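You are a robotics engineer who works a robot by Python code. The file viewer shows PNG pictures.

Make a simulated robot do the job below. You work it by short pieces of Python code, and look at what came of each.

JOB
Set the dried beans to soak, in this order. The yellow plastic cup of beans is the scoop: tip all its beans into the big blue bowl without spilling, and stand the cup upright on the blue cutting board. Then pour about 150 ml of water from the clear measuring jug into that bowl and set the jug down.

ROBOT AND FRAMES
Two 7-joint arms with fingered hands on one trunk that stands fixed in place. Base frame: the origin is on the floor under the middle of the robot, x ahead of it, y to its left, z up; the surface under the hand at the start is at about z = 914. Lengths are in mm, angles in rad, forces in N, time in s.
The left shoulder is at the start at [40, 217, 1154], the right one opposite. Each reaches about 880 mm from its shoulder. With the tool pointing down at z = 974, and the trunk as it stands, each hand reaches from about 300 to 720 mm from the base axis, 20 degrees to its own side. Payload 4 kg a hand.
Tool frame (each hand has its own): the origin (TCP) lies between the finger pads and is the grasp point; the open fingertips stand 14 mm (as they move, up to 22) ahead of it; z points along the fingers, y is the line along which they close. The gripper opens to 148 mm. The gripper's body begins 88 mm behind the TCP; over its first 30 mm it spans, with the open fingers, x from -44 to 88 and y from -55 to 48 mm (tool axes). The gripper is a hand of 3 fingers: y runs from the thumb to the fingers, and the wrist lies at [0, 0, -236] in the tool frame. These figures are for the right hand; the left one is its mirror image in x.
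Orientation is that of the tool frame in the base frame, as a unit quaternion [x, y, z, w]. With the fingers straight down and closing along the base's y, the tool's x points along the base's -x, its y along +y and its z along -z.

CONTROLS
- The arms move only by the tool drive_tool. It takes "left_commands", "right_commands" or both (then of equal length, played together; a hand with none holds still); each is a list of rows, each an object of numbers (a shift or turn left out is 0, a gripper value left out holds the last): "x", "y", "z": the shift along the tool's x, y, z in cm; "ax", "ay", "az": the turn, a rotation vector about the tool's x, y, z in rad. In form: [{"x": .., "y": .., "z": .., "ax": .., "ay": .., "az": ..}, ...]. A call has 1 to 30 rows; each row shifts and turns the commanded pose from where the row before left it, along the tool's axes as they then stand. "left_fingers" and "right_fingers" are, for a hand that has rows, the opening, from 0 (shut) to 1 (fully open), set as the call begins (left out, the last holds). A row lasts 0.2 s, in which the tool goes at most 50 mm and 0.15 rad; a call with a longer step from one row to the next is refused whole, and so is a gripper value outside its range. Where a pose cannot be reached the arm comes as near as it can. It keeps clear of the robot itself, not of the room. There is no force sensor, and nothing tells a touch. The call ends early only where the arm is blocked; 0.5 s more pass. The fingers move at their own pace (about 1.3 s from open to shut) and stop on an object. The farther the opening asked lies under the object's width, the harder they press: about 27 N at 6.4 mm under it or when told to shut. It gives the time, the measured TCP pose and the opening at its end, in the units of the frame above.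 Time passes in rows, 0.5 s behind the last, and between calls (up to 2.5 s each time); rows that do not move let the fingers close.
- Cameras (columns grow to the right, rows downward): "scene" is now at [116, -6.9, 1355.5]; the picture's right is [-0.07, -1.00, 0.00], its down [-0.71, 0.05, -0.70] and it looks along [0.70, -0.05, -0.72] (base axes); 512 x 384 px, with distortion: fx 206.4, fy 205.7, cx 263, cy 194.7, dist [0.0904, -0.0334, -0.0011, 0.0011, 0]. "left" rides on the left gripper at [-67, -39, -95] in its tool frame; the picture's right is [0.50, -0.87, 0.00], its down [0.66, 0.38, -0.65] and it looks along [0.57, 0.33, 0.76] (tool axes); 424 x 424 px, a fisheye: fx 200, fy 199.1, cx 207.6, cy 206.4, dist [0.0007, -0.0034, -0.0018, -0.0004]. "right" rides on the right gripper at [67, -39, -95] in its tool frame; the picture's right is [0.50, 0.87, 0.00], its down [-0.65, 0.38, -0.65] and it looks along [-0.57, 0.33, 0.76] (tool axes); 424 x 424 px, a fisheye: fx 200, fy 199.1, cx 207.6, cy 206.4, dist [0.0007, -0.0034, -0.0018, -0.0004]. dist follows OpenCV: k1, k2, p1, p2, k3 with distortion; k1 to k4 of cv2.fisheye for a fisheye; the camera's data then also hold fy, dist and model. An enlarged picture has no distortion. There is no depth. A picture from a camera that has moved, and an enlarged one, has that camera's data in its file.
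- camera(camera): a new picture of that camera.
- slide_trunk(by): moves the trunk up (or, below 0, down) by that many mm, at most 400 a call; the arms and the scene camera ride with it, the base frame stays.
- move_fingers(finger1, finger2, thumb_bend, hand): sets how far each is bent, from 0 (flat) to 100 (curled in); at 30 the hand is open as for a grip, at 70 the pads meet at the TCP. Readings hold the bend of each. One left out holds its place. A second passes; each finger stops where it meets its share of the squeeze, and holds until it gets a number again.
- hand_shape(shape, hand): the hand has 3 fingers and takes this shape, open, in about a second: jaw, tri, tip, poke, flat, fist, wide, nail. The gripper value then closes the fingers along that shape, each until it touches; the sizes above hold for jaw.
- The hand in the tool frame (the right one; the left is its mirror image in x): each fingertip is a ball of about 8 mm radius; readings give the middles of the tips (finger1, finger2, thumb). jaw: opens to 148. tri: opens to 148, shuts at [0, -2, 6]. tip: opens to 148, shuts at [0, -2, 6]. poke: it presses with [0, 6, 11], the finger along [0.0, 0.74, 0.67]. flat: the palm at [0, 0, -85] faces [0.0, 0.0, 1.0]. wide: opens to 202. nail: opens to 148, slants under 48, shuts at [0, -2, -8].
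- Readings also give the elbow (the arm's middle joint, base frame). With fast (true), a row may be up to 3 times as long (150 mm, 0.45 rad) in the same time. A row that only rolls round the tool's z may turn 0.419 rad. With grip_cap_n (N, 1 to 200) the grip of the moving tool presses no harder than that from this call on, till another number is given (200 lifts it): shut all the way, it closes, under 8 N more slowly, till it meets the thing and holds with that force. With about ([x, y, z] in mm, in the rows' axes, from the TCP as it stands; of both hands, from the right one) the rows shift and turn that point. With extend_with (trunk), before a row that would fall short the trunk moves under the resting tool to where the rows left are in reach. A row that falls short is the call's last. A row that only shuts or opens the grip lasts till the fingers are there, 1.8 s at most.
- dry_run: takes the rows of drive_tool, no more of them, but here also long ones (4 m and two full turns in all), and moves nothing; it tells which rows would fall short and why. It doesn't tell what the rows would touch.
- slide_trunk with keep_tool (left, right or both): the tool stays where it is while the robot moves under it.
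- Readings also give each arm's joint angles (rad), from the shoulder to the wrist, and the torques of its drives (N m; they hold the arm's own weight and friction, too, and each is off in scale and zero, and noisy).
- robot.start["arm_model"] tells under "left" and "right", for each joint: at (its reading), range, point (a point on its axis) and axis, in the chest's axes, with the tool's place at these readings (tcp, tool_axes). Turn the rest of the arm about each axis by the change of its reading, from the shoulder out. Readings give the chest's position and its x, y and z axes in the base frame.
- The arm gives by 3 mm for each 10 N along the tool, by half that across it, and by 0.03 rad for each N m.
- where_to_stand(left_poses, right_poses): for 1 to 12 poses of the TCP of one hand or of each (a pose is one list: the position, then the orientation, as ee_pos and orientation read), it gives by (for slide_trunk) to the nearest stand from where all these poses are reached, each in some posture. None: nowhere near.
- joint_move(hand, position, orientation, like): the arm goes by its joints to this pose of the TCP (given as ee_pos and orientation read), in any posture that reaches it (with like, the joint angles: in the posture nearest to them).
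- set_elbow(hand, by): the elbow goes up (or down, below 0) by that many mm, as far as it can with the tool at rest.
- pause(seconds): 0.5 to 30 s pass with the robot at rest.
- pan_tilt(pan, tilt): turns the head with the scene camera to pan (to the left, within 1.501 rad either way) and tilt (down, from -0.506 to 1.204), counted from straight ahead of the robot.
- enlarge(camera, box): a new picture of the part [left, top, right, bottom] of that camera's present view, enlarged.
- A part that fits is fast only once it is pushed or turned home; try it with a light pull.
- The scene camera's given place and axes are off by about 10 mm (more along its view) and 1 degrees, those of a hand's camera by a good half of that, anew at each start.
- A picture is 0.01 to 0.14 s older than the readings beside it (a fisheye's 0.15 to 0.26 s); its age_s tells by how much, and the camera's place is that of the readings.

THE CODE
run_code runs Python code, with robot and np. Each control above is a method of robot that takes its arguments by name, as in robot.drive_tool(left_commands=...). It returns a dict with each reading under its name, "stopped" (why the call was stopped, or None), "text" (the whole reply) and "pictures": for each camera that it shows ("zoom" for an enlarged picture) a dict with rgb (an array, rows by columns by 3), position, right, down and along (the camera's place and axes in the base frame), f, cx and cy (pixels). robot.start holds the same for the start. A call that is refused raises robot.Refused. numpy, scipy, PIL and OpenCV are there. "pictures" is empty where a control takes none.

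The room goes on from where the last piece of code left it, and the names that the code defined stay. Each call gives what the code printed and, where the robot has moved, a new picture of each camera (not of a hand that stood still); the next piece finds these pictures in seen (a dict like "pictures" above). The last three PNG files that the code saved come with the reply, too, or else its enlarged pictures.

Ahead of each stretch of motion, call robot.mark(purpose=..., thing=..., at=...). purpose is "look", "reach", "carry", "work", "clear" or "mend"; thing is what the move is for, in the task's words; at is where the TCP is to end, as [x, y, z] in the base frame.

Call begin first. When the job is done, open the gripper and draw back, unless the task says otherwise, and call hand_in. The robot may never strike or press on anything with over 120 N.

Request:
begin()

```text
The code runs in /workdir/runs/start0.
time_s: 0.0
left_ee_pos: [369.3, 103.9, 1335.7]
left_orientation: [0.0, 1.0, 0.001, 0.0]
left_opening: 147.6
left_shape: jaw
left_bend: [30.0, 30.0, 30.0]
left_fingertips: [[-71.6, 41.1, 6.1], [70.9, 41.1, 5.9], [-0.5, -82.2, 6.0]]
left_joint angles: [2.597, 0.358, -1.777, 1.36, -1.639, 2.501, -1.484]
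left_joint torques: [11.3, -1.6, 2.82, -4.01, -0.07, -0.2, -0.1]
left_elbow: [229.2, 316.7, 1451.2]
right_ee_pos: [347.8, -158.7, 1347.8]
right_orientation: [0.001, 1.0, -0.001, -0.001]
right_opening: 147.7
right_shape: jaw
right_bend: [30.0, 30.0, 30.0]
right_fingertips: [[71.9, 41.2, 5.8], [-71.0, 40.7, 6.5], [-0.2, -81.9, 6.6]]
right_joint angles: [2.616, 0.483, -1.728, 1.415, -1.834, 2.716, 1.482]
right_joint torques: [11.41, -2.25, 3.76, -4.24, 0.06, 0.07, -0.02]
right_elbow: [215.9, -360.0, 1444.8]
trunk travel left (down, up): [-325.0, 181.0]
chest position: [5.9, -0.7, 1153.3]
chest axes: [[1.0, -0.0004, -0.0035], [0.0004, 1.0, 0.0003], [0.0035, -0.0003, 1.0]]
head pan, tilt: [-0.072, 0.792]
at 0 s; pictures: scene, right, left
```

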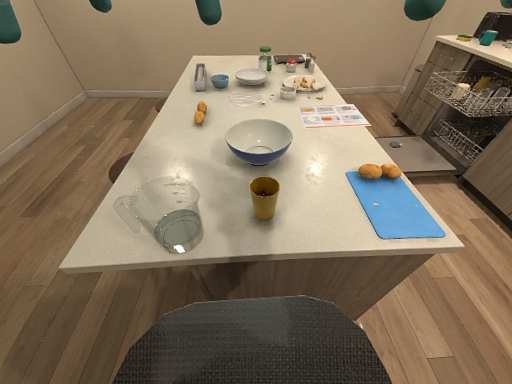

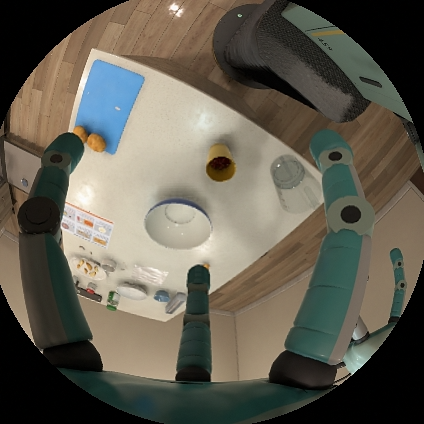

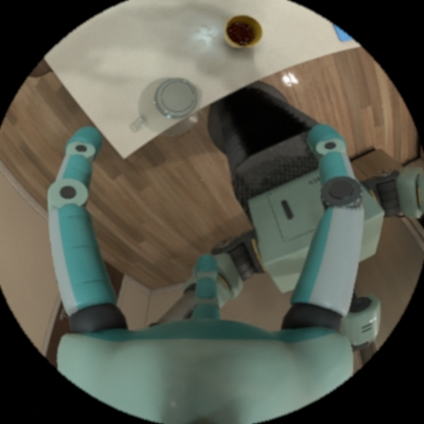

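```python
import numpy as np, cv2, json
from PIL import Image
s=robot.start
print(s.keys())
for k,v in s['pictures'].items():
    print(k,{a:b for a,b in v.items() if a!='rgb'})
print(s['arm_model'])
z1=robot.enlarge(camera='scene',box=[100,160,220,265])
z2=robot.enlarge(camera='scene',box=[210,105,330,230])
z3=robot.enlarge(camera='scene',box=[330,145,470,260])
for z in (z1,z2,z3): print({a:b for a,b in z['pictures']['zoom'].items() if a!='rgb'}, z['pictures']['zoom']['rgb'].shape)
```

```text
dict_keys(['stopped', 'text', 'time_s', 'left_ee_pos', 'left_orientation', 'left_opening', 'left_shape', 'left_bend', 'left_fingertips', 'left_joint angles', 'left_joint torques', 'left_elbow', 'right_ee_pos', 'right_orientation', 'right_opening', 'right_shape', 'right_bend', 'right_fingertips', 'right_joint angles', 'right_joint torques', 'right_elbow', 'trunk travel left (down, up)', 'chest position', 'chest axes', 'head pan, tilt', 'pictures', 'arm_model'])
scene {'position': array([ 116. ,   -6.9, 1355.5]), 'right': array([-0.0715, -0.9974,  0.    ]), 'down': array([-0.7133,  0.0511, -0.699 ]), 'along': array([ 0.6973, -0.05  , -0.7151]), 'f': 206.4, 'cx': 263.0, 'cy': 194.7, 'fy': 205.7, 'dist': array([ 0.0904, -0.0334, -0.0011,  0.0011,  0.    ]), 'model': 'radial', 'age_s': 0.1}
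right {'position': array([ 280.8, -197.3, 1441.8]), 'right': array([-0.4977,  0.8673,  0.0009]), 'down': array([0.6569, 0.3763, 0.6534]), 'along': array([ 0.5664,  0.3258, -0.757 ]), 'f': 200.0, 'cx': 207.6, 'cy': 206.4, 'fy': 199.1, 'dist': array([ 0.0007, -0.0034, -0.0018, -0.0004]), 'model': 'fisheye', 'age_s': 0.194}
left {'position': array([ 436. ,   63.6, 1431.3]), 'right': array([-5.010e-01, -8.655e-01, -7.000e-04]), 'down': array([-0.6551,  0.3787,  0.6538]), 'along': array([-0.5655,  0.328 , -0.7567]), 'f': 200.0, 'cx': 207.6, 'cy': 206.4, 'fy': 199.1, 'dist': array([ 0.0007, -0.0034, -0.0018, -0.0004]), 'model': 'fisheye', 'age_s': 0.172}
{'left': {'at': [2.59757, 0.35832, -1.77622, 1.35944, -1.63956, 2.50123, -1.48336], 'range': [[-1.15192, 2.96706], [-0.40143, 2.56563], [-2.56563, 2.56563], [0.03491, 2.51327], [-2.86234, 2.86234], [-2.86234, 2.86234], [-3.00197, 3.00197]], 'point': [[36.0, 146.7, 0.9], [36.0, 216.9, 0.9], [88.8, 255.3, 88.9], [222.6, 317.5, 299.8], [274.0, 260.5, 353.7], [358.1, 105.1, 420.5], [358.4, 105.1, 365.5]], 'axis': [[0.0, -1.0, 0.0003], [-0.8574, 0.0001, 0.5146], [-0.4819, -0.351, -0.8029], [0.8026, 0.1909, -0.5652], [-0.4449, 0.8227, -0.3539], [0.0729, 0.8627, 0.5004], [-0.006, 0.0003, 1.0]], 'slides': [False, False, False, False, False, False, False], 'tcp': [359.5, 105.0, 184.9], 'tool_axes': [[-1.0, 0.0003, -0.006], [0.0003, 1.0, -0.0003], [0.006, -0.0003, -1.0]]}, 'right': {'at': [2.61625, 0.48398, -1.72718, 1.41564, -1.83382, 2.7166, 1.48091], 'range': [[-1.15192, 2.96706], [-0.40143, 2.56563], [-2.56563, 2.56563], [0.03491, 2.51327], [-2.86234, 2.86234], [-2.86234, 2.86234], [-3.00197, 3.00197]], 'point': [[36.0, -146.1, 1.0], [36.0, -216.2, 1.0], [84.3, -267.2, 85.1], [208.1, -359.8, 290.9], [257.5, -307.3, 350.9], [338.4, -157.7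, 433.2], [338.7, -157.7, 378.2]], 'axis': [[0.0, -1.0, 0.0003], [0.8669, -0.0001, -0.4985], [0.4412, -0.4651, 0.7675], [-0.8202, 0.138, 0.5552], [0.4279, 0.7921, 0.4353], [0.0811, 0.8623, -0.4999], [0.0057, -0.0002, -1.0]], 'slides': [False, False, False, False, False, False, False], 'tcp': [339.7, -157.7, 197.5], 'tool_axes': [[-1.0, 0.0006, -0.0057], [0.0006, 1.0, -0.0002], [0.0057, -0.0002, -1.0]]}}
{'position': array([ 116. ,   -6.9, 1355.5]), 'right': array([-0.0715, -0.9974,  0.    ]), 'down': array([-0.7133,  0.0511, -0.699 ]), 'along': array([ 0.6973, -0.05  , -0.7151]), 'f': 760.3, 'cx': 623.2, 'cy': 127.2, 'age_s': 0.1} (384, 512, 3)
{'position': array([ 116. ,   -6.9, 1355.5]), 'right': array([-0.0715, -0.9974,  0.    ]), 'down': array([-0.7133,  0.0511, -0.699 ]), 'along': array([ 0.6973, -0.05  , -0.7151]), 'f': 640.0, 'cx': 234.9, 'cy': 274.2, 'age_s': 0.1} (384, 512, 3)
{'position': array([ 116. ,   -6.9, 1355.5]), 'right': array([-0.0715, -0.9974,  0.    ]), 'down': array([-0.7133,  0.0511, -0.699 ]), 'along': array([ 0.6973, -0.05  , -0.7151]), 'f': 697.4, 'cx': -186.2, 'cy': 165.9, 'age_s': 0.1} (384, 512, 3)
at 0 s; pictures: 002_zoom.png, 003_zoom.png, 004_zoom.png
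```

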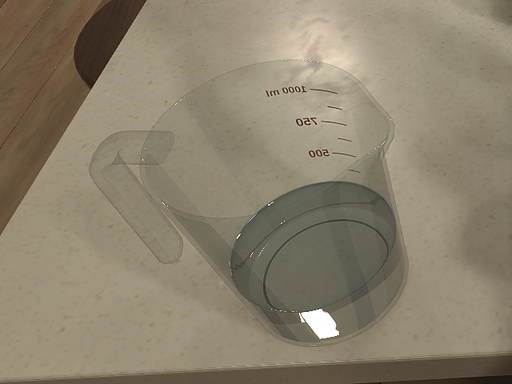

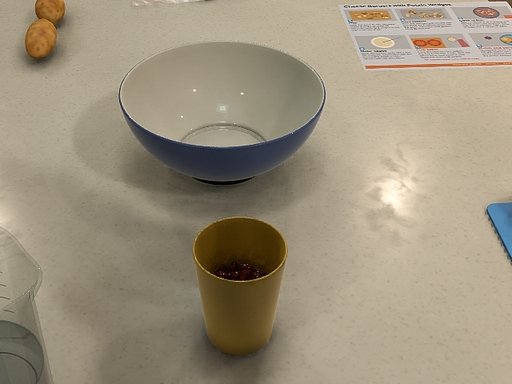

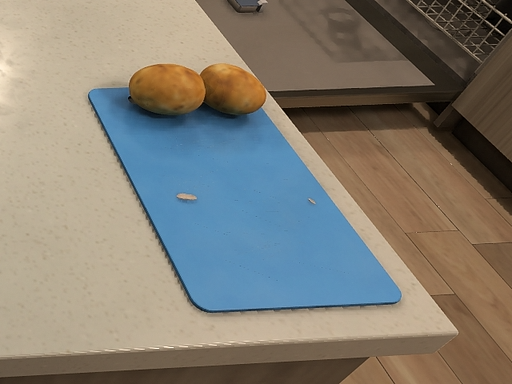

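```python
Z={'jug':z1['pictures']['zoom'],'cupbowl':z2['pictures']['zoom'],'board':z3['pictures']['zoom']}
a=robot.enlarge(camera='left',box=[115,55,225,160]); Z['ljug']=a['pictures']['zoom']
a=robot.enlarge(camera='right',box=[250,135,340,230]); Z['rjug']=a['pictures']['zoom']
a=robot.enlarge(camera='right',box=[130,130,250,265]); Z['rcup']=a['pictures']['zoom']
for k in ('ljug','rjug','rcup'): print(k,{a:b for a,b in Z[k].items() if a!='rgb'}, Z[k]['rgb'].shape)
```

```text
ljug {'position': array([ 436. ,   63.6, 1431.3]), 'right': array([-5.010e-01, -8.655e-01, -7.000e-04]), 'down': array([-0.6551,  0.3787,  0.6538]), 'along': array([-0.5655,  0.328 , -0.7567]), 'f': 515.9, 'cx': 350.1, 'cy': 546.6, 'age_s': 0.172} (424, 424, 3)
rjug {'position': array([ 280.8, -197.3, 1441.8]), 'right': array([-0.4977,  0.8673,  0.0009]), 'down': array([0.6569, 0.3763, 0.6534]), 'along': array([ 0.5664,  0.3258, -0.757 ]), 'f': 696.6, 'cx': -150.9, 'cy': 318.6, 'age_s': 0.194} (424, 424, 3)
rcup {'position': array([ 280.8, -197.3, 1441.8]), 'right': array([-0.4977,  0.8673,  0.0009]), 'down': array([0.6569, 0.3763, 0.6534]), 'along': array([ 0.5664,  0.3258, -0.757 ]), 'f': 567.9, 'cx': 269.9, 'cy': 242.3, 'age_s': 0.194} (424, 424, 3)
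at 0 s; pictures: 005_zoom.png, 006_zoom.png, 007_zoom.png
```

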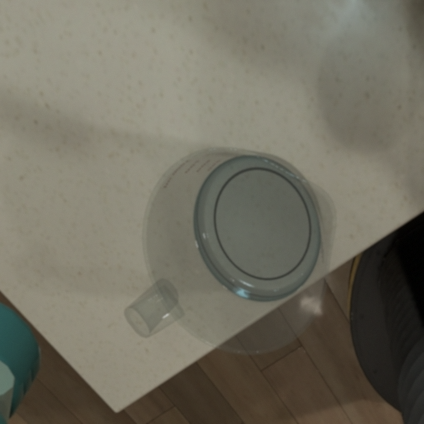

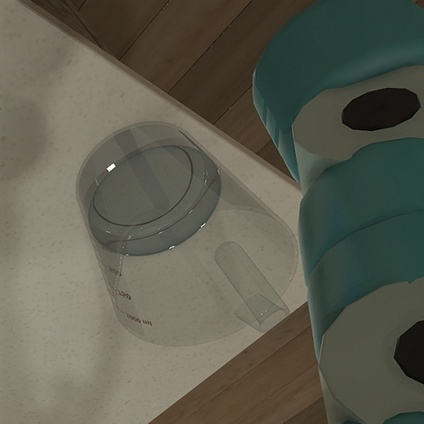

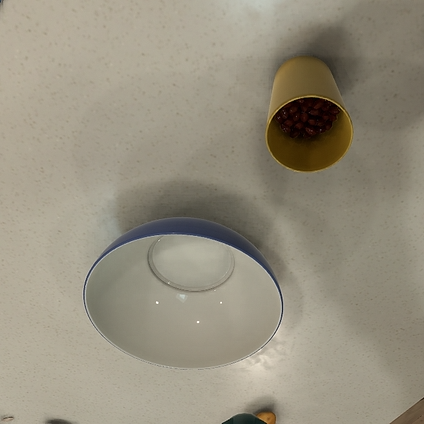

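```python
from scipy.spatial.transform import Rotation as Rot
from scipy.optimize import least_squares
def camR(p):
    R=np.stack([p['right'],p['down'],p['along']],1).astype(float)
    U,_,Vt=np.linalg.svd(R); return U@Vt
def proj(p,P):
    P=np.atleast_2d(P).astype(float); Q=(P-p['position'])@camR(p)
    m=p.get('model')
    if m=='fisheye':
        r=np.hypot(Q[:,0],Q[:,1]); th=np.arctan2(r,Q[:,2]); k=p['dist']
        td=th*(1+k[0]*th**2+k[1]*th**4+k[2]*th**6+k[3]*th**8)
        return np.stack([p['f']*td*Q[:,0]/r+p['cx'],p['fy']*td*Q[:,1]/r+p['cy']],1)
    x=Q[:,0]/Q[:,2]; y=Q[:,1]/Q[:,2]
    if m=='radial':
        k1,k2,p1,p2,k3=p['dist']; r2=x*x+y*y; g=1+k1*r2+k2*r2**2+k3*r2**3
        x,y=x*g+2*p1*x*y+p2*(r2+2*x*x), y*g+p1*(r2+2*y*y)+2*p2*x*y
    return np.stack([p['f']*x+p['cx'],p.get('fy',p['f'])*y+p['cy']],1)
def ray(p,u,v):
    m=p.get('model'); K=np.array([[p['f'],0,p['cx']],[0,p.get('fy',p['f']),p['cy']],[0,0,1.]])
    if m=='fisheye':
        xd=(u-p['cx'])/p['f']; yd=(v-p['cy'])/p['fy']; td=np.hypot(xd,yd); th=td; k=p['dist']
        for _ in range(20): th=td/(1+k[0]*th**2+k[1]*th**4+k[2]*th**6+k[3]*th**8)
        d=np.array([np.sin(th)*xd/td,np.sin(th)*yd/td,np.cos(th)])
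    elif m=='radial':
        q=cv2.undistortPoints(np.array([[[u,v]]],float),K,np.array(p['dist'],float))[0,0]; d=np.array([q[0],q[1],1])
    else: d=np.array([(u-p['cx'])/p['f'],(v-p['cy'])/p['f'],1])
    d=camR(p)@d; return d/np.linalg.norm(d)
def onz(p,u,v,z):
    d=ray(p,u,v); return p['position']+d*(z-p['position'][2])/d[2]
def tri(obs):
    A=np.zeros((3,3)); b=np.zeros(3)
    for p,u,v in obs:
        d=ray(p,u,v); M=np.eye(3)-np.outer(d,d); A+=M; b+=M@p['position']
    X=np.linalg.solve(A,b)
    return X,[float(np.linalg.norm(np.cross(X-p['position'],ray(p,u,v)))) for p,u,v in obs]
def zoom(cam,box): return robot.enlarge(camera=cam,box=[int(round(b)) for b in box])['pictures']['zoom']
def save(img,name,scale=1):
    im=Image.fromarray(np.asarray(img).astype(np.uint8))
    if scale!=1: im=im.resize((int(im.width*scale),int(im.height*scale)),Image.BICUBIC)
    im.save(name)
Z['scup']=zoom('scene',[235,168,295,228])
Z['rcup2']=zoom('right',[195,135,247,190])
Z['lcup']=zoom('left',[215,5,272,62])
for k in ('scup','rcup2','lcup'): save(Z[k]['rgb'],k+'.png',2)
```

```text
at 0 s; pictures: scup.png, rcup2.png, lcup.png
```

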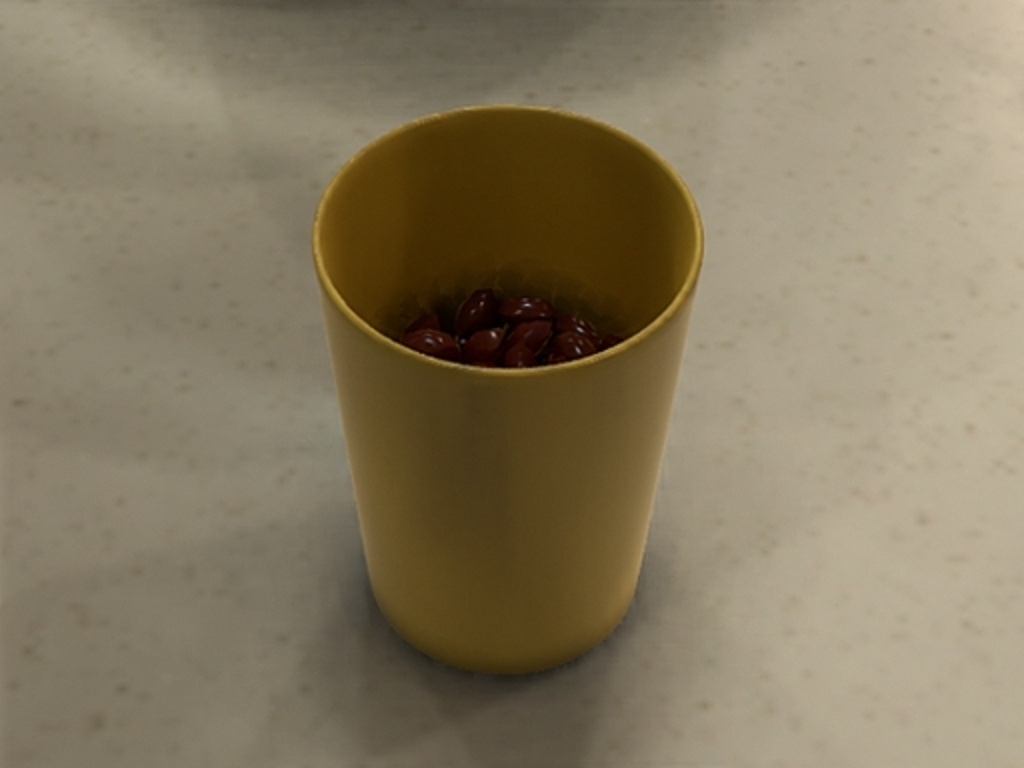

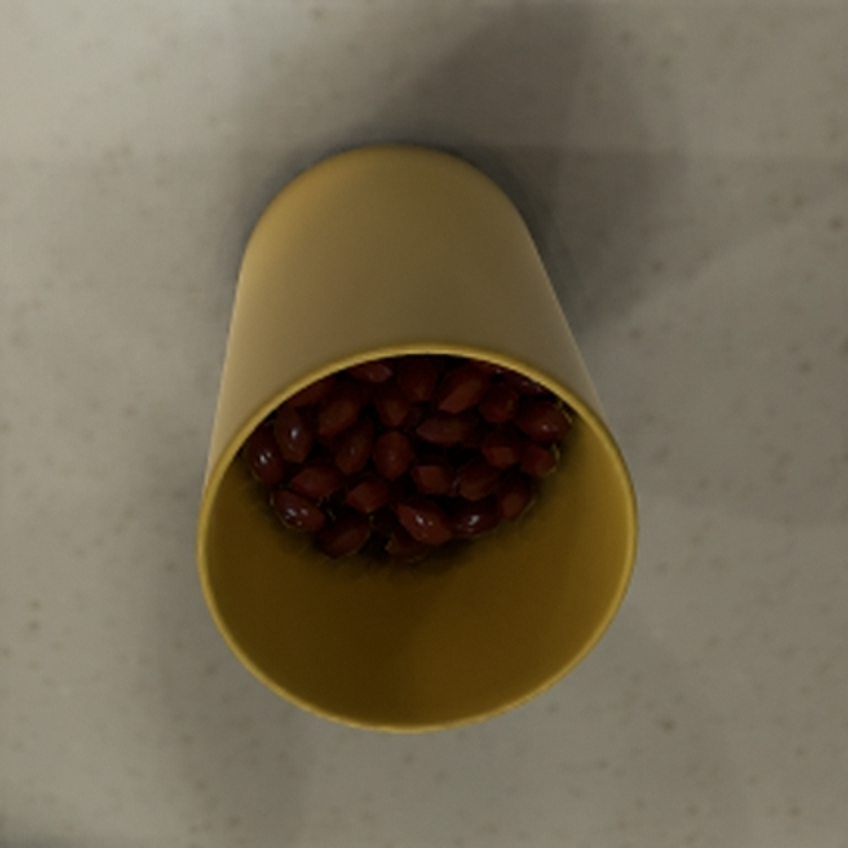

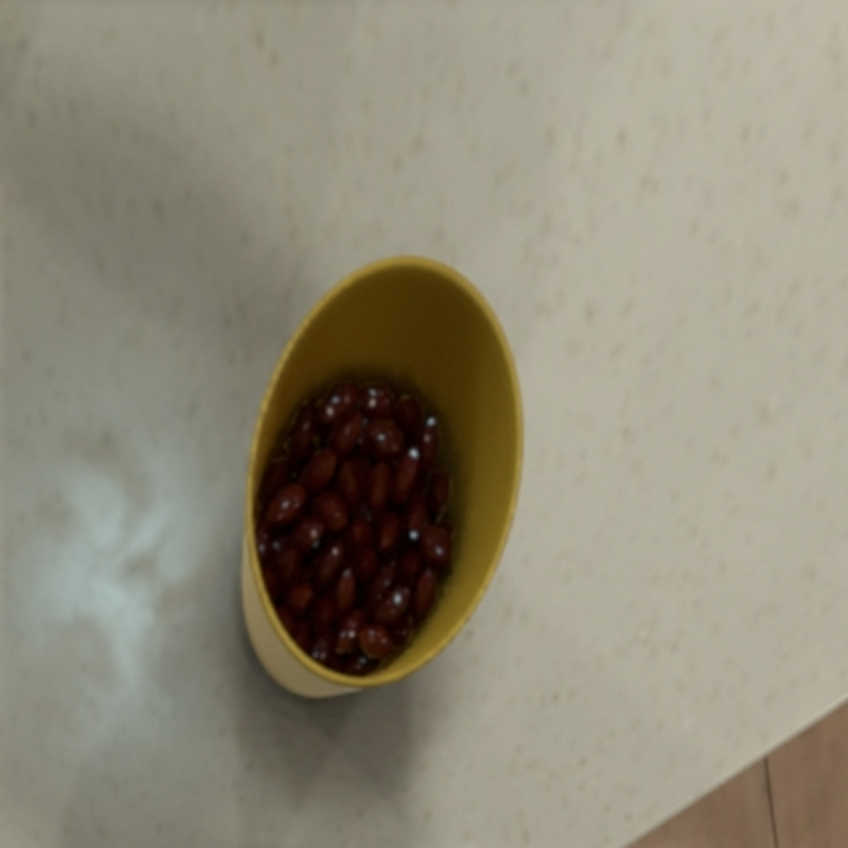

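```python
def h(pts,s=2): return (np.array(pts,float)-(s-1)/2)/s
def circ(c,r,n=720):
    t=np.linspace(0,2*np.pi,n,endpoint=False); return np.stack([c[0]+r*np.cos(t),c[1]+r*np.sin(t),np.full(n,c[2])],1)
def cres(p,pts,c,r):
    out=[]
    for u,v in pts:
        X=onz(p,u,v,c[2]); d=X[:2]-c[:2]; n=np.linalg.norm(d); 
        rr=ray(p,u,v); nh=np.r_[d/n,0]; t=np.array([-nh[1],nh[0],0]); m=np.cross(rr,t); m/=np.linalg.norm(m)
        out.append((n-r)*abs(m@nh))
    return out
def fitc(obs,x0,z=None):
    def f(x):
        c=np.array([x[0],x[1],x[2] if z is None else z]); return np.concatenate([cres(p,pts,c,x[3]) for p,pts in obs])
    r=least_squares(f,x0); return np.round(r.x,1),round(float(np.sqrt(np.mean(r.fun**2))),2)
o_s=(Z['scup'],h([(313,240),(505,104),(704,240),(512,377),(360,150),(652,150),(372,335),(655,335)]))
o_r=(Z['rcup2'],h([(197,550),(420,344),(638,530),(410,733),(280,395),(575,400),(260,675),(570,672)]))
o_l=(Z['lcup'],h([(410,255),(523,430),(365,687),(246,500),(300,325),(490,305),(480,600),(280,630)]))
for nm,ob in (('all',[o_s,o_r,o_l]),('sr',[o_s,o_r]),('sl',[o_s,o_l]),('rl',[o_r,o_l])):
    print(nm,fitc(ob,[480,-30,1020,38]))
b_s=(Z['scup'],h([(374,598),(420,653),(505,675),(590,652),(634,600)]))
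b_r=(Z['rcup2'],h([(250,240),(300,175),(395,143),(480,170),(525,225)]))
print(fitc([b_s],[480,-30,918,30],z=918),fitc([b_r],[480,-30,918,30],z=918))
Z['sbowl']=zoom('scene',[218,110,300,172])
Z['rbowl']=zoom('right',[138,185,222,260])
for k in ('sbowl','rbowl'): save(Z[k]['rgb'],k+'.png',2)
```

```text
all (array([ 474.8,  -38.1, 1013.8,   36.9]), 4.41)
sr (array([ 485.2,  -39.1, 1004.8,   38.1]), 1.36)
sl (array([ 468. ,  -33.9, 1022. ,   35.7]), 1.47)
rl (array([ 475.2,  -38.5, 1009.5,   37.2]), 5.14)
(array([475.1, -36.2, 885.7,  28.9]), 0.07) (array([477.8, -45.9, 914. ,  28.7]), 0.04)
at 0 s; pictures: sbowl.png, rbowl.png
```

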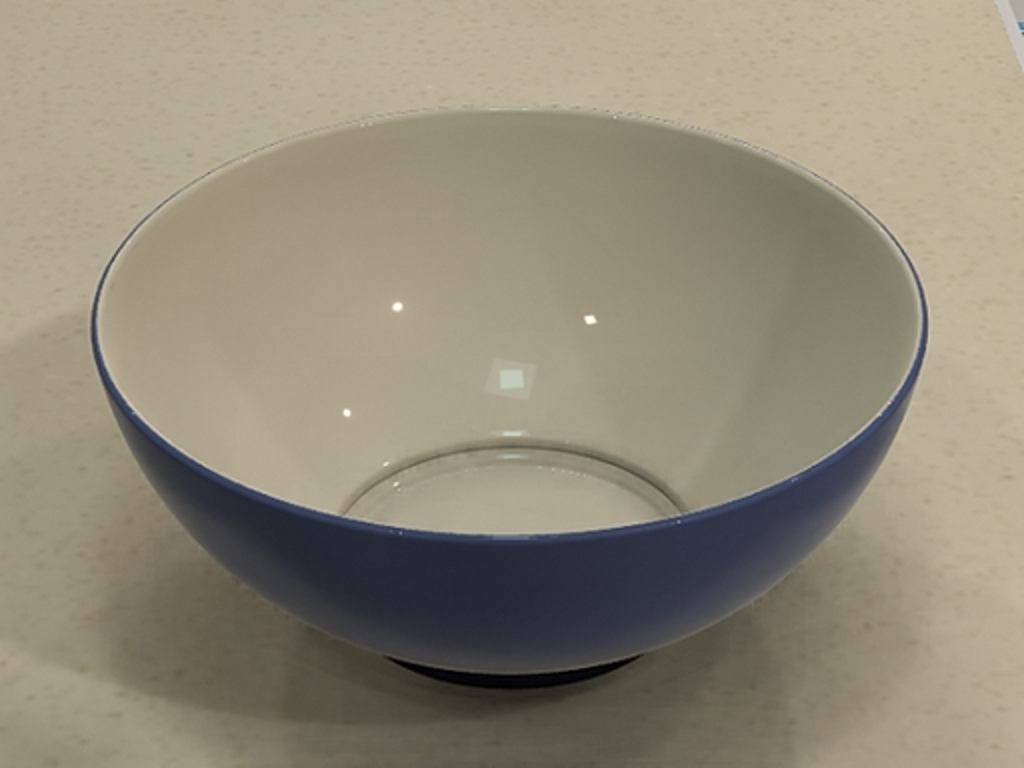

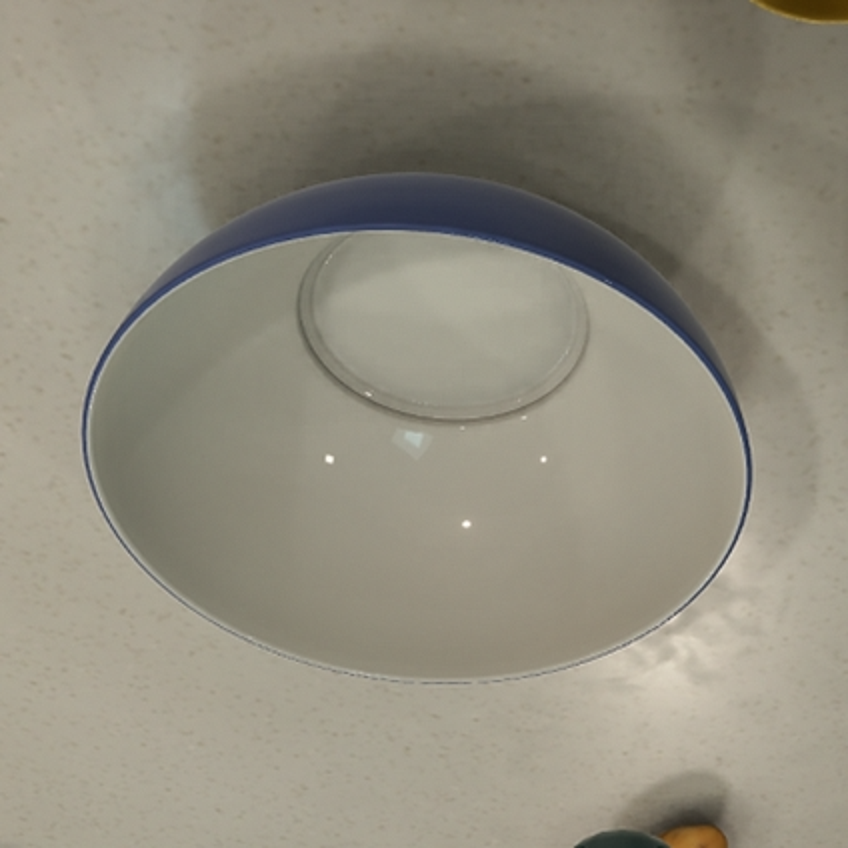

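```python
Z['sjug']=zoom('scene',[108,170,212,260])
Z['ljug2']=zoom('left',[122,70,208,146])
Z['rjug2']=zoom('right',[262,148,328,220])
for k in ('sjug','ljug2','rjug2'):
    im=Z[k]['rgb'].astype(float); lo,hi=np.percentile(im,[2,99.5]); save(np.clip((im-lo)/(hi-lo)*255,0,255),k+'.png',2)
```

```text
at 0 s; pictures: sjug.png, ljug2.png, rjug2.png
```

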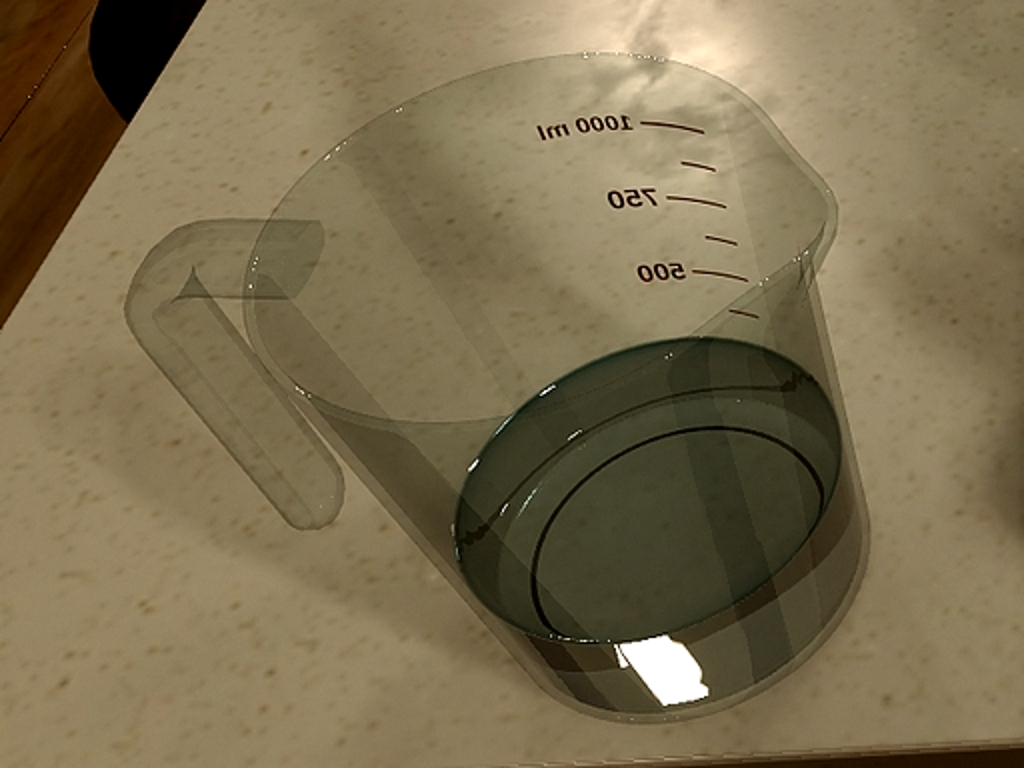

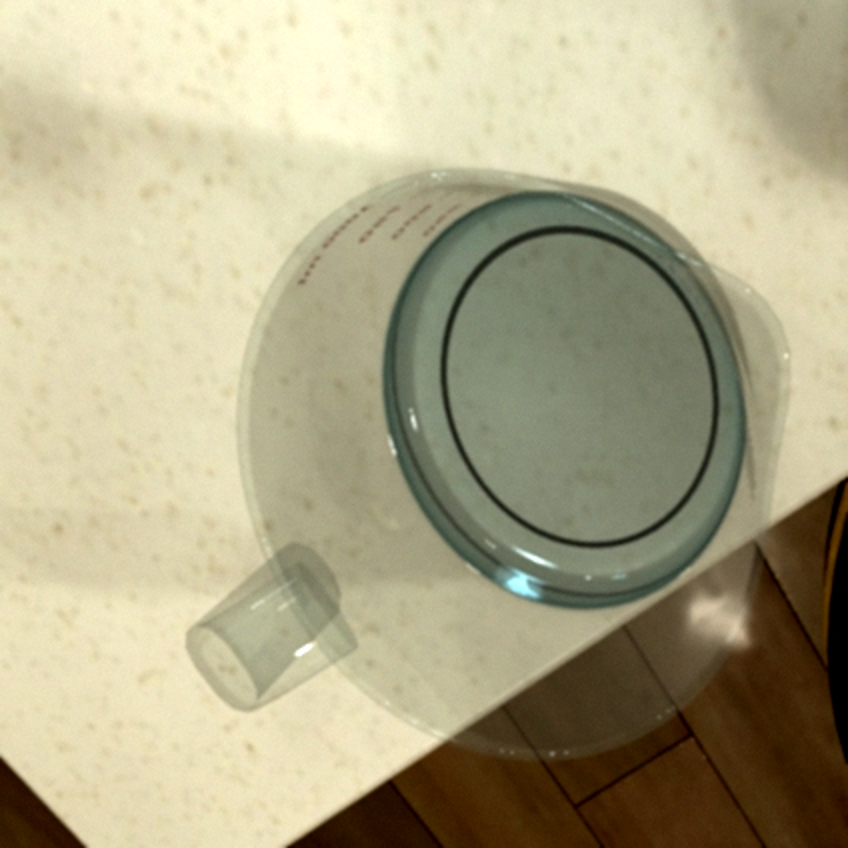

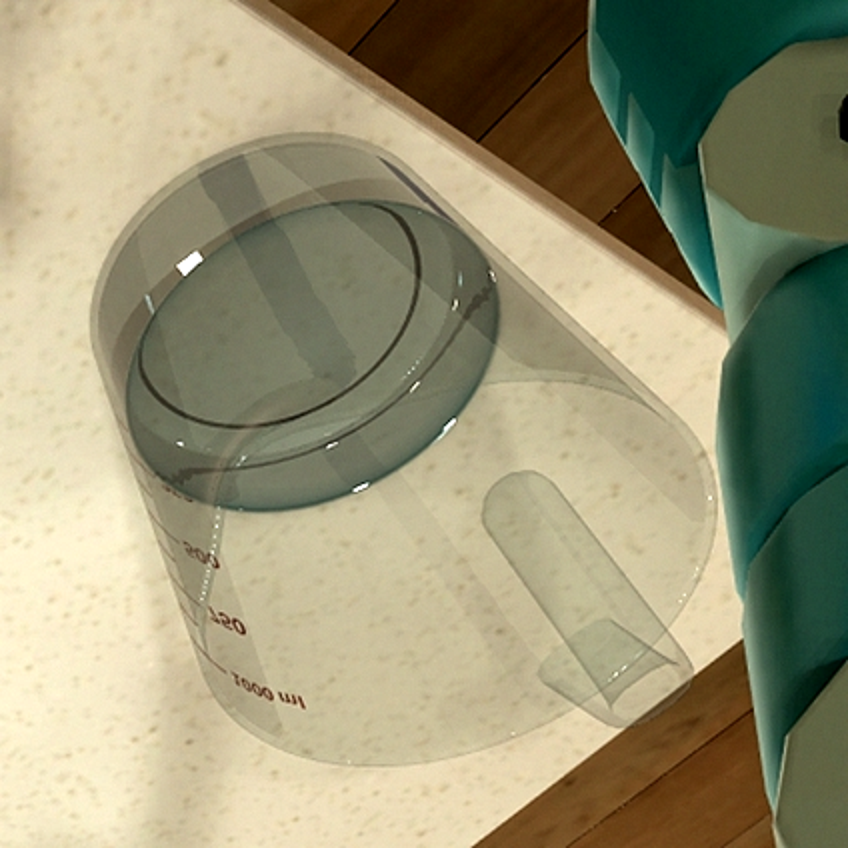

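```python
Z['sL']=zoom('scene',[40,240,110,292]); Z['lL']=zoom('left',[95,125,155,185])
Z['sR']=zoom('scene',[365,195,475,275]); Z['rR']=zoom('right',[70,35,160,110])
Z['rB']=zoom('right',[62,50,160,165]); Z['lB']=zoom('left',[320,10,375,60])
def pad(im,H=424,W=512):
    o=np.zeros((H,W,3),np.uint8); o[:im.shape[0],:im.shape[1]]=im; return o
save(np.hstack([pad(Z['sL']['rgb']),pad(Z['lL']['rgb'])]),'a.png')
save(np.hstack([pad(Z['sR']['rgb']),pad(Z['rR']['rgb'])]),'b.png')
save(np.hstack([pad(Z['rB']['rgb']),pad(Z['lB']['rgb'])]),'c.png')
```

```text
at 0 s; pictures: a.png, b.png, c.png
```

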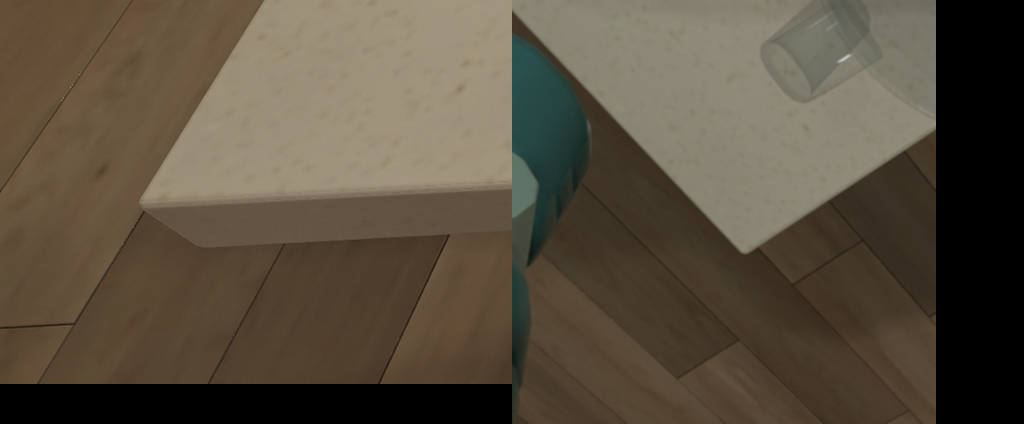

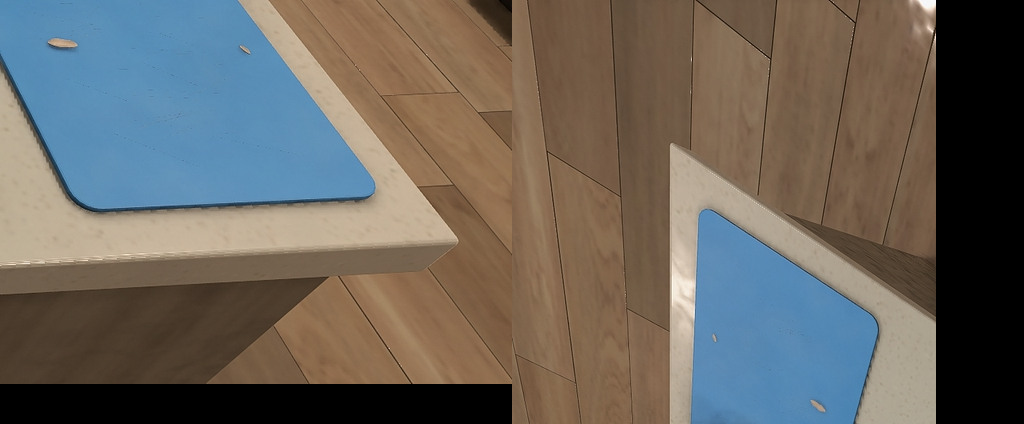

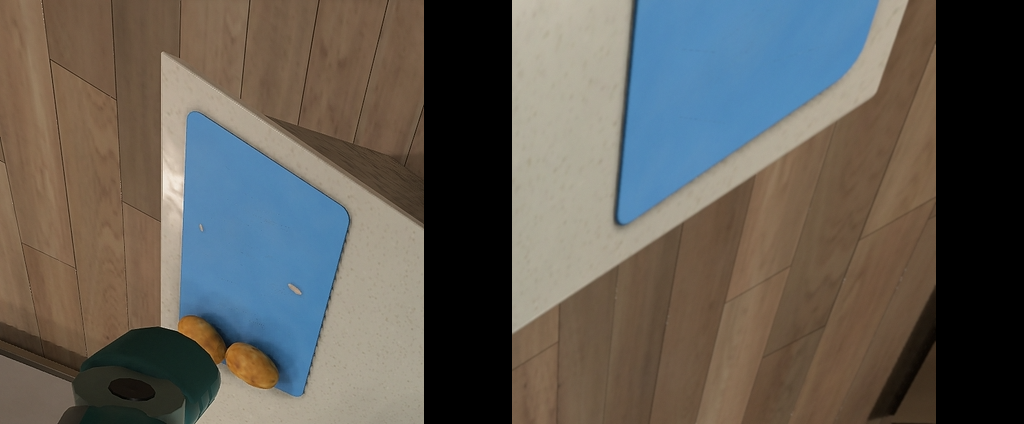

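```python
camof={}
for k,p in Z.items():
    for c in ('scene','left','right'):
        if np.allclose(p['position'],s['pictures'][c]['position'],atol=1): camof[k]=c
def corr(p,x):
    # x: shift (camera axes), rotvec (camera axes)
    R=camR(p); q=dict(p); q['position']=p['position']+R@x[:3]; R2=R@Rot.from_rotvec(x[3:]).as_matrix()
    q['right'],q['down'],q['along']=R2[:,0],R2[:,1],R2[:,2]; return q
PT={'cL':[('sL',141,203),('lL',235,253)],
    'cR':[('sR',457,241),('rR',159,144),('lB',365,93)],
    'cb':[('sR',63,43),('rR',306,405)],
    'cs':[('sR',245,49),('rR',202,338)],
    'ml':[('sjug',*h([541,133])),('rjug2',*h([303,702])),('ljug2',*h([301,281]))],
    't750':[('sjug',*h([633,199])),('rjug2',*h([228,623])),('ljug2',*h([380,225]))]}
CI={'cup':[('scup',o_s[1]),('rcup2',o_r[1]),('lcup',o_l[1])],
    'bowl':[('sbowl',h([(91,325),(510,106),(929,325),(510,541),(200,177),(820,177),(200,472),(820,470)])),
            ('rbowl',h([(82,435),(400,226),(753,478),(440,684),(200,262),(620,285),(200,612),(670,620)]))],
    'water':[('sjug',h([(454,535),(700,336),(842,450),(590,642),(545,390),(790,358),(750,595),(490,610)])),
             ('ljug2',h([(383,370),(555,192),(747,415),(595,609),(440,235),(670,240),(690,565),(455,548)])),
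             ('rjug2',h([(127,400),(370,201),(500,305),(265,513),(200,255),(460,225),(440,435),(160,478)]))],
    'jrim':[('sjug',h([(244,310),(330,152),(450,80),(590,52),(300,396),(420,425)])),
            ('ljug2',h([(236,430),(290,255),(400,180),(275,580),(420,730),(545,760),(690,712)])),
            ('rjug2',h([(370,766),(500,738),(718,510),(650,402),(540,376),(280,744)]))]}
x0=np.r_[np.zeros(18),914]
for k,ob in PT.items(): x0=np.r_[x0,tri([(Z[a],u,v) for a,u,v in ob])[0]]
x0=np.r_[x0,[475,-38,1012,37],[700,-40,1000,100],[420,180,950,58],[420,180,1060,70]]
def unpack(x):
    C={'scene':x[0:6],'left':x[6:12],'right':x[12:18]}; zt=x[18]; i=19; P={};Q={}
    for k in PT: P[k]=x[i:i+3]; i+=3
    for k in CI: Q[k]=x[i:i+4]; i+=4
    return C,zt,P,Q
def fb(x):
    C,zt,P,Q=unpack(x); r=[]
    r+=list(C['scene']/np.array([6,6,10,.012,.012,.012]))
    for c in('left','right'): r+=list(C[c]/np.array([3.5,3.5,6,.007,.007,.007]))
    r.append((zt-914)/2)
    for k,ob in PT.items():
        for a,u,v in ob:
            p=corr(Z[a],C[camof[a]]); d=ray(p,u,v); w=P[k]-p['position']; r+=list((w-d*(w@d))/0.8)
    r+=[(P['cL'][2]-zt+1)/1,(P['cR'][2]-zt+1)/1,(P['cb'][2]-zt-6)/3,(P['cs'][2]-P['cb'][2])/1]
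    for k,ob in CI.items():
        for a,pts in ob:
            r+=list(np.array(cres(corr(Z[a],C[camof[a]]),pts,Q[k][:3],Q[k][3]))/0.8)
    return np.array(r)
rb=least_squares(fb,x0,x_scale='jac')
C,zt,P,Q=unpack(rb.x)
np.set_printoptions(precision=3,suppress=True,linewidth=160)
print(np.sqrt(np.mean(rb.fun**2)),zt); 
for d in (C,P,Q):
    for k,v in d.items(): print(k,v)
cov=np.linalg.inv(rb.jac.T@rb.jac); sd=unpack(np.sqrt(np.diag(cov))); print(sd[3])
ZC={k:corr(p,C[camof[k]]) for k,p in Z.items()}
```

```text
0.47371429711698276 914.1930435590618
scene [ 5.564 -0.056 -2.298 -0.003 -0.    -0.011]
left [-0.928 -0.261 -8.215  0.008  0.001  0.009]
right [ 2.754 -2.26   4.959  0.002  0.004 -0.002]
cL [351.072 404.7   913.369]
cR [ 350.035 -499.218  913.022]
cb [ 483.281 -353.861  920.58 ]
cs [ 473.59  -457.365  920.461]
ml [ 467.385  181.705 1035.706]
t750 [ 468.107  165.739 1009.782]
cup [ 475.405  -41.943 1013.754   36.883]
bowl [ 733.354  -40.961 1004.86   110.322]
water [411.269 162.379 957.535  50.789]
jrim [ 411.105  162.761 1059.496   59.78 ]
{'cup': array([3.137, 2.818, 2.079, 0.331]), 'bowl': array([4.652, 3.45 , 2.665, 0.984]), 'water': array([3.332, 3.121, 2.288, 0.428]), 'jrim': array([3.167, 3.037, 2.08 , 0.552])}
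at 0 s; pictures: none, as the robot has not moved
```

```python
JC=np.array([411.2,162.5])
def T3(*obs): 
    X,e=tri([(ZC[a],*h([u,v])) for a,u,v in obs]); d=X[:2]-JC
    return X.round(1),np.round(e,1),'r',round(float(np.linalg.norm(d)),1),'az',round(float(np.degrees(np.arctan2(d[1],d[0]))),1)
print('handle bottom',T3(('sjug',315,500),('rjug2',520,500),('ljug2',305,578)))
print('handle top inner corner',T3(('sjug',193,266),('rjug2',612,708)), T3(('sjug',193,266),('ljug2',258,695)))
print('handle knee',T3(('sjug',163,268),('rjug2',652,695),('ljug2',226,668)))
print('spout',T3(('sjug',836,205),('ljug2',780,320),('rjug2',245,420)))
print('spout',onz(ZC['ljug2'],*h([778,315]),1059.5),onz(ZC['ljug2'],*h([778,315]),1057),onz(ZC['sjug'],*h([837,210]),1059.5))
# wall radius from water (inner) and rim
def onwall(p,u,v,far=True,off=0.0):
    d=ray(p,u,v); o=p['position']; ts=np.linspace(250,700,45001); X=o+ts[:,None]*d
    rr=np.linalg.norm(X[:,:2]-JC,axis=1)-(50.8+1.5+off+(X[:,2]-957.5)*(59.8-52.3)/102)
    i=np.where(np.diff(np.sign(rr))!=0)[0]; X=X[i[-1] if far else i[0]]; dd=X[:2]-JC
    return X.round(1), round(float(np.degrees(np.arctan2(dd[1],dd[0]))),1)
for nm,uv in {'1000a':(641,123),'1000b':(704,132),'875':(698,166),'750a':(667,197),'750b':(726,207),'625':(721,240),'500a':(692,271),'500b':(748,281),'375':(744,313)}.items():
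    print(nm,onwall(ZC['sjug'],*h(uv)))
print('base',fitc([(ZC['sjug'],h([(545,688),(600,717),(660,723),(760,692),(830,635),(870,550)])),(ZC['rjug2'],h([(90,320),(130,222),(220,152),(310,131),(390,150)]))],[411,162,917,50],z=917))
print('cupbase',fitc([(ZC['scup'],b_s[1]),(ZC['rcup2'],b_r[1])],[475,-42,918,30],z=918))
for uv in [(88,88),(198,313),(404,303),(245,86)]: print('board',onz(ZC['board'],*uv,920))
for uv in [(188,107),(353,210),(304,399)]: print('board r',onz(ZC['rB'],*uv,920))
print('potato',tri([(ZC['board'],167,89),(ZC['rB'],252,366)]),tri([(ZC['board'],233,88),(ZC['rB'],202,339)]))
print('bowl floor',fitc([(ZC['sbowl'],h([(342,513),(420,460),(510,445),(600,457),(686,510)])),(ZC['rbowl'],h([(297,305),(340,380),(450,421),(545,393),(589,322)]))],[733,-41,925,50]))
print('beans',tri([(ZC['scup'],*h([430,343])),(ZC['rcup2'],*h([473,517]))]),tri([(ZC['scup'],*h([528,308])),(ZC['rcup2'],*h([345,535]))]))
```

```text
handle bottom (array([416.4, 258.9, 948.7]), array([1.2, 1. , 0.6]), 'r', 96.6, 'az', 86.9)
handle top inner corner (array([ 426.6,  256.4, 1034.3]), array([1.4, 1.4]), 'r', 95.2, 'az', 80.7) (array([ 408.7,  243.9, 1051.9]), array([3., 3.]), 'r', 81.4, 'az', 91.8)
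handle knee (array([ 415.8,  253.6, 1043.5]), array([0.3, 0.3, 0.3]), 'r', 91.2, 'az', 87.1)
spout (array([ 407.1,   90. , 1058.6]), array([4.4, 2. , 5.9]), 'r', 72.6, 'az', -93.2)
spout [ 409.873   90.808 1059.5  ] [ 409.665   91.002 1057.   ] [ 410.507   91.716 1059.5  ]
1000a (array([ 468.9,  156. , 1036.3]), -6.4)
1000b (array([ 464.2,  138.6, 1036.6]), -24.2)
875 (array([ 465.2,  143.8, 1023.4]), -19.1)
750a (array([ 467. ,  155.9, 1010.5]), -6.7)
750b (array([ 462.3,  139.2, 1010.4]), -24.5)
625 (array([463.2, 144.1, 996.6]), -19.4)
500a (array([465. , 156.1, 982.6]), -6.8)
500b (array([460.3, 139.6, 982.5]), -25.0)
375 (array([461.1, 144.4, 968.1]), -20.0)
base (array([410.9, 162. , 917. ,  50.5]), 0.21)
cupbase (array([474.4, -42.4, 916. ,  29.5]), 0.61)
board [ 629.654 -319.304  920.   ]
board [ 372.956 -312.781  920.   ]
board [ 372.239 -469.408  920.   ]
board [ 624.115 -476.442  920.   ]
board r [ 375.558 -473.712  920.   ]
board r [ 372.579 -314.058  920.   ]
board r [ 626.608 -313.07   920.   ]
potato (array([ 599.4  , -378.772,  940.738]), [0.29282206836188873, 0.29282206836175373]) (array([ 590.808, -436.11 ,  946.324]), [0.4483929494997263, 0.44839294949962105])
bowl floor (array([732. , -42. , 927.4,  52.6]), 0.43)
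beans (array([478.808, -26.33 , 982.477]), [0.9427781673982194, 0.9427781673980774]) (array([492.987, -45.241, 979.408]), [3.3103321544397355, 3.3103321544399025])
at 0 s; pictures: none, as the robot has not moved
```

```python
pr=s['pictures']['right']
def Tof(r,hand):
    T=np.eye(4); T[:3,:3]=Rot.from_quat(r[hand+'_orientation']).as_matrix(); T[:3,3]=r[hand+'_ee_pos']; return T
TR=Tof(s,'right'); TL=Tof(s,'left')
def toolray(p,T,u,v):
    return T[:3,:3].T@(p['position']-T[:3,3]), T[:3,:3].T@ray(p,u,v)
for nm,uv in {'big':(351,214),'small':(335,156),'tip':(322,137),'base':(303,368)}.items():
    o,d=toolray(pr,TR,*uv)
    print(nm,[(o+d*(xx-o[0])/d[0]).round(1) for xx in (0,8,11,13)])
a=zoom('right',[335,235,423,380]); Z['rlh']=a
save(a['rgb'],'a.png',2); save(pr['rgb'],'b.png',2); save(s['pictures']['left']['rgb'],'c.png',2)
```

```text
big [array([  0. , 419.3, 206.8]), array([  8. , 364.7, 171. ]), array([ 11. , 344.2, 157.6]), array([ 13. , 330.5, 148.6])]
small [array([    0. , -5590.2, -6143.6]), array([    8. , -4928.4, -5422.4]), array([   11. , -4680.3, -5152. ]), array([   13. , -4514.8, -4971.7])]
tip [array([    0. , -1285.9, -1775.5]), array([    8. , -1137.2, -1575.1]), array([   11. , -1081.5, -1499.9]), array([   13. , -1044.3, -1449.8])]
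base [array([  0. ,  54.2, -95.6]), array([  8. ,  43.1, -95.4]), array([ 11. ,  38.9, -95.3]), array([ 13. ,  36.1, -95.3])]
at 0 s; pictures: a.png, b.png, c.png
```

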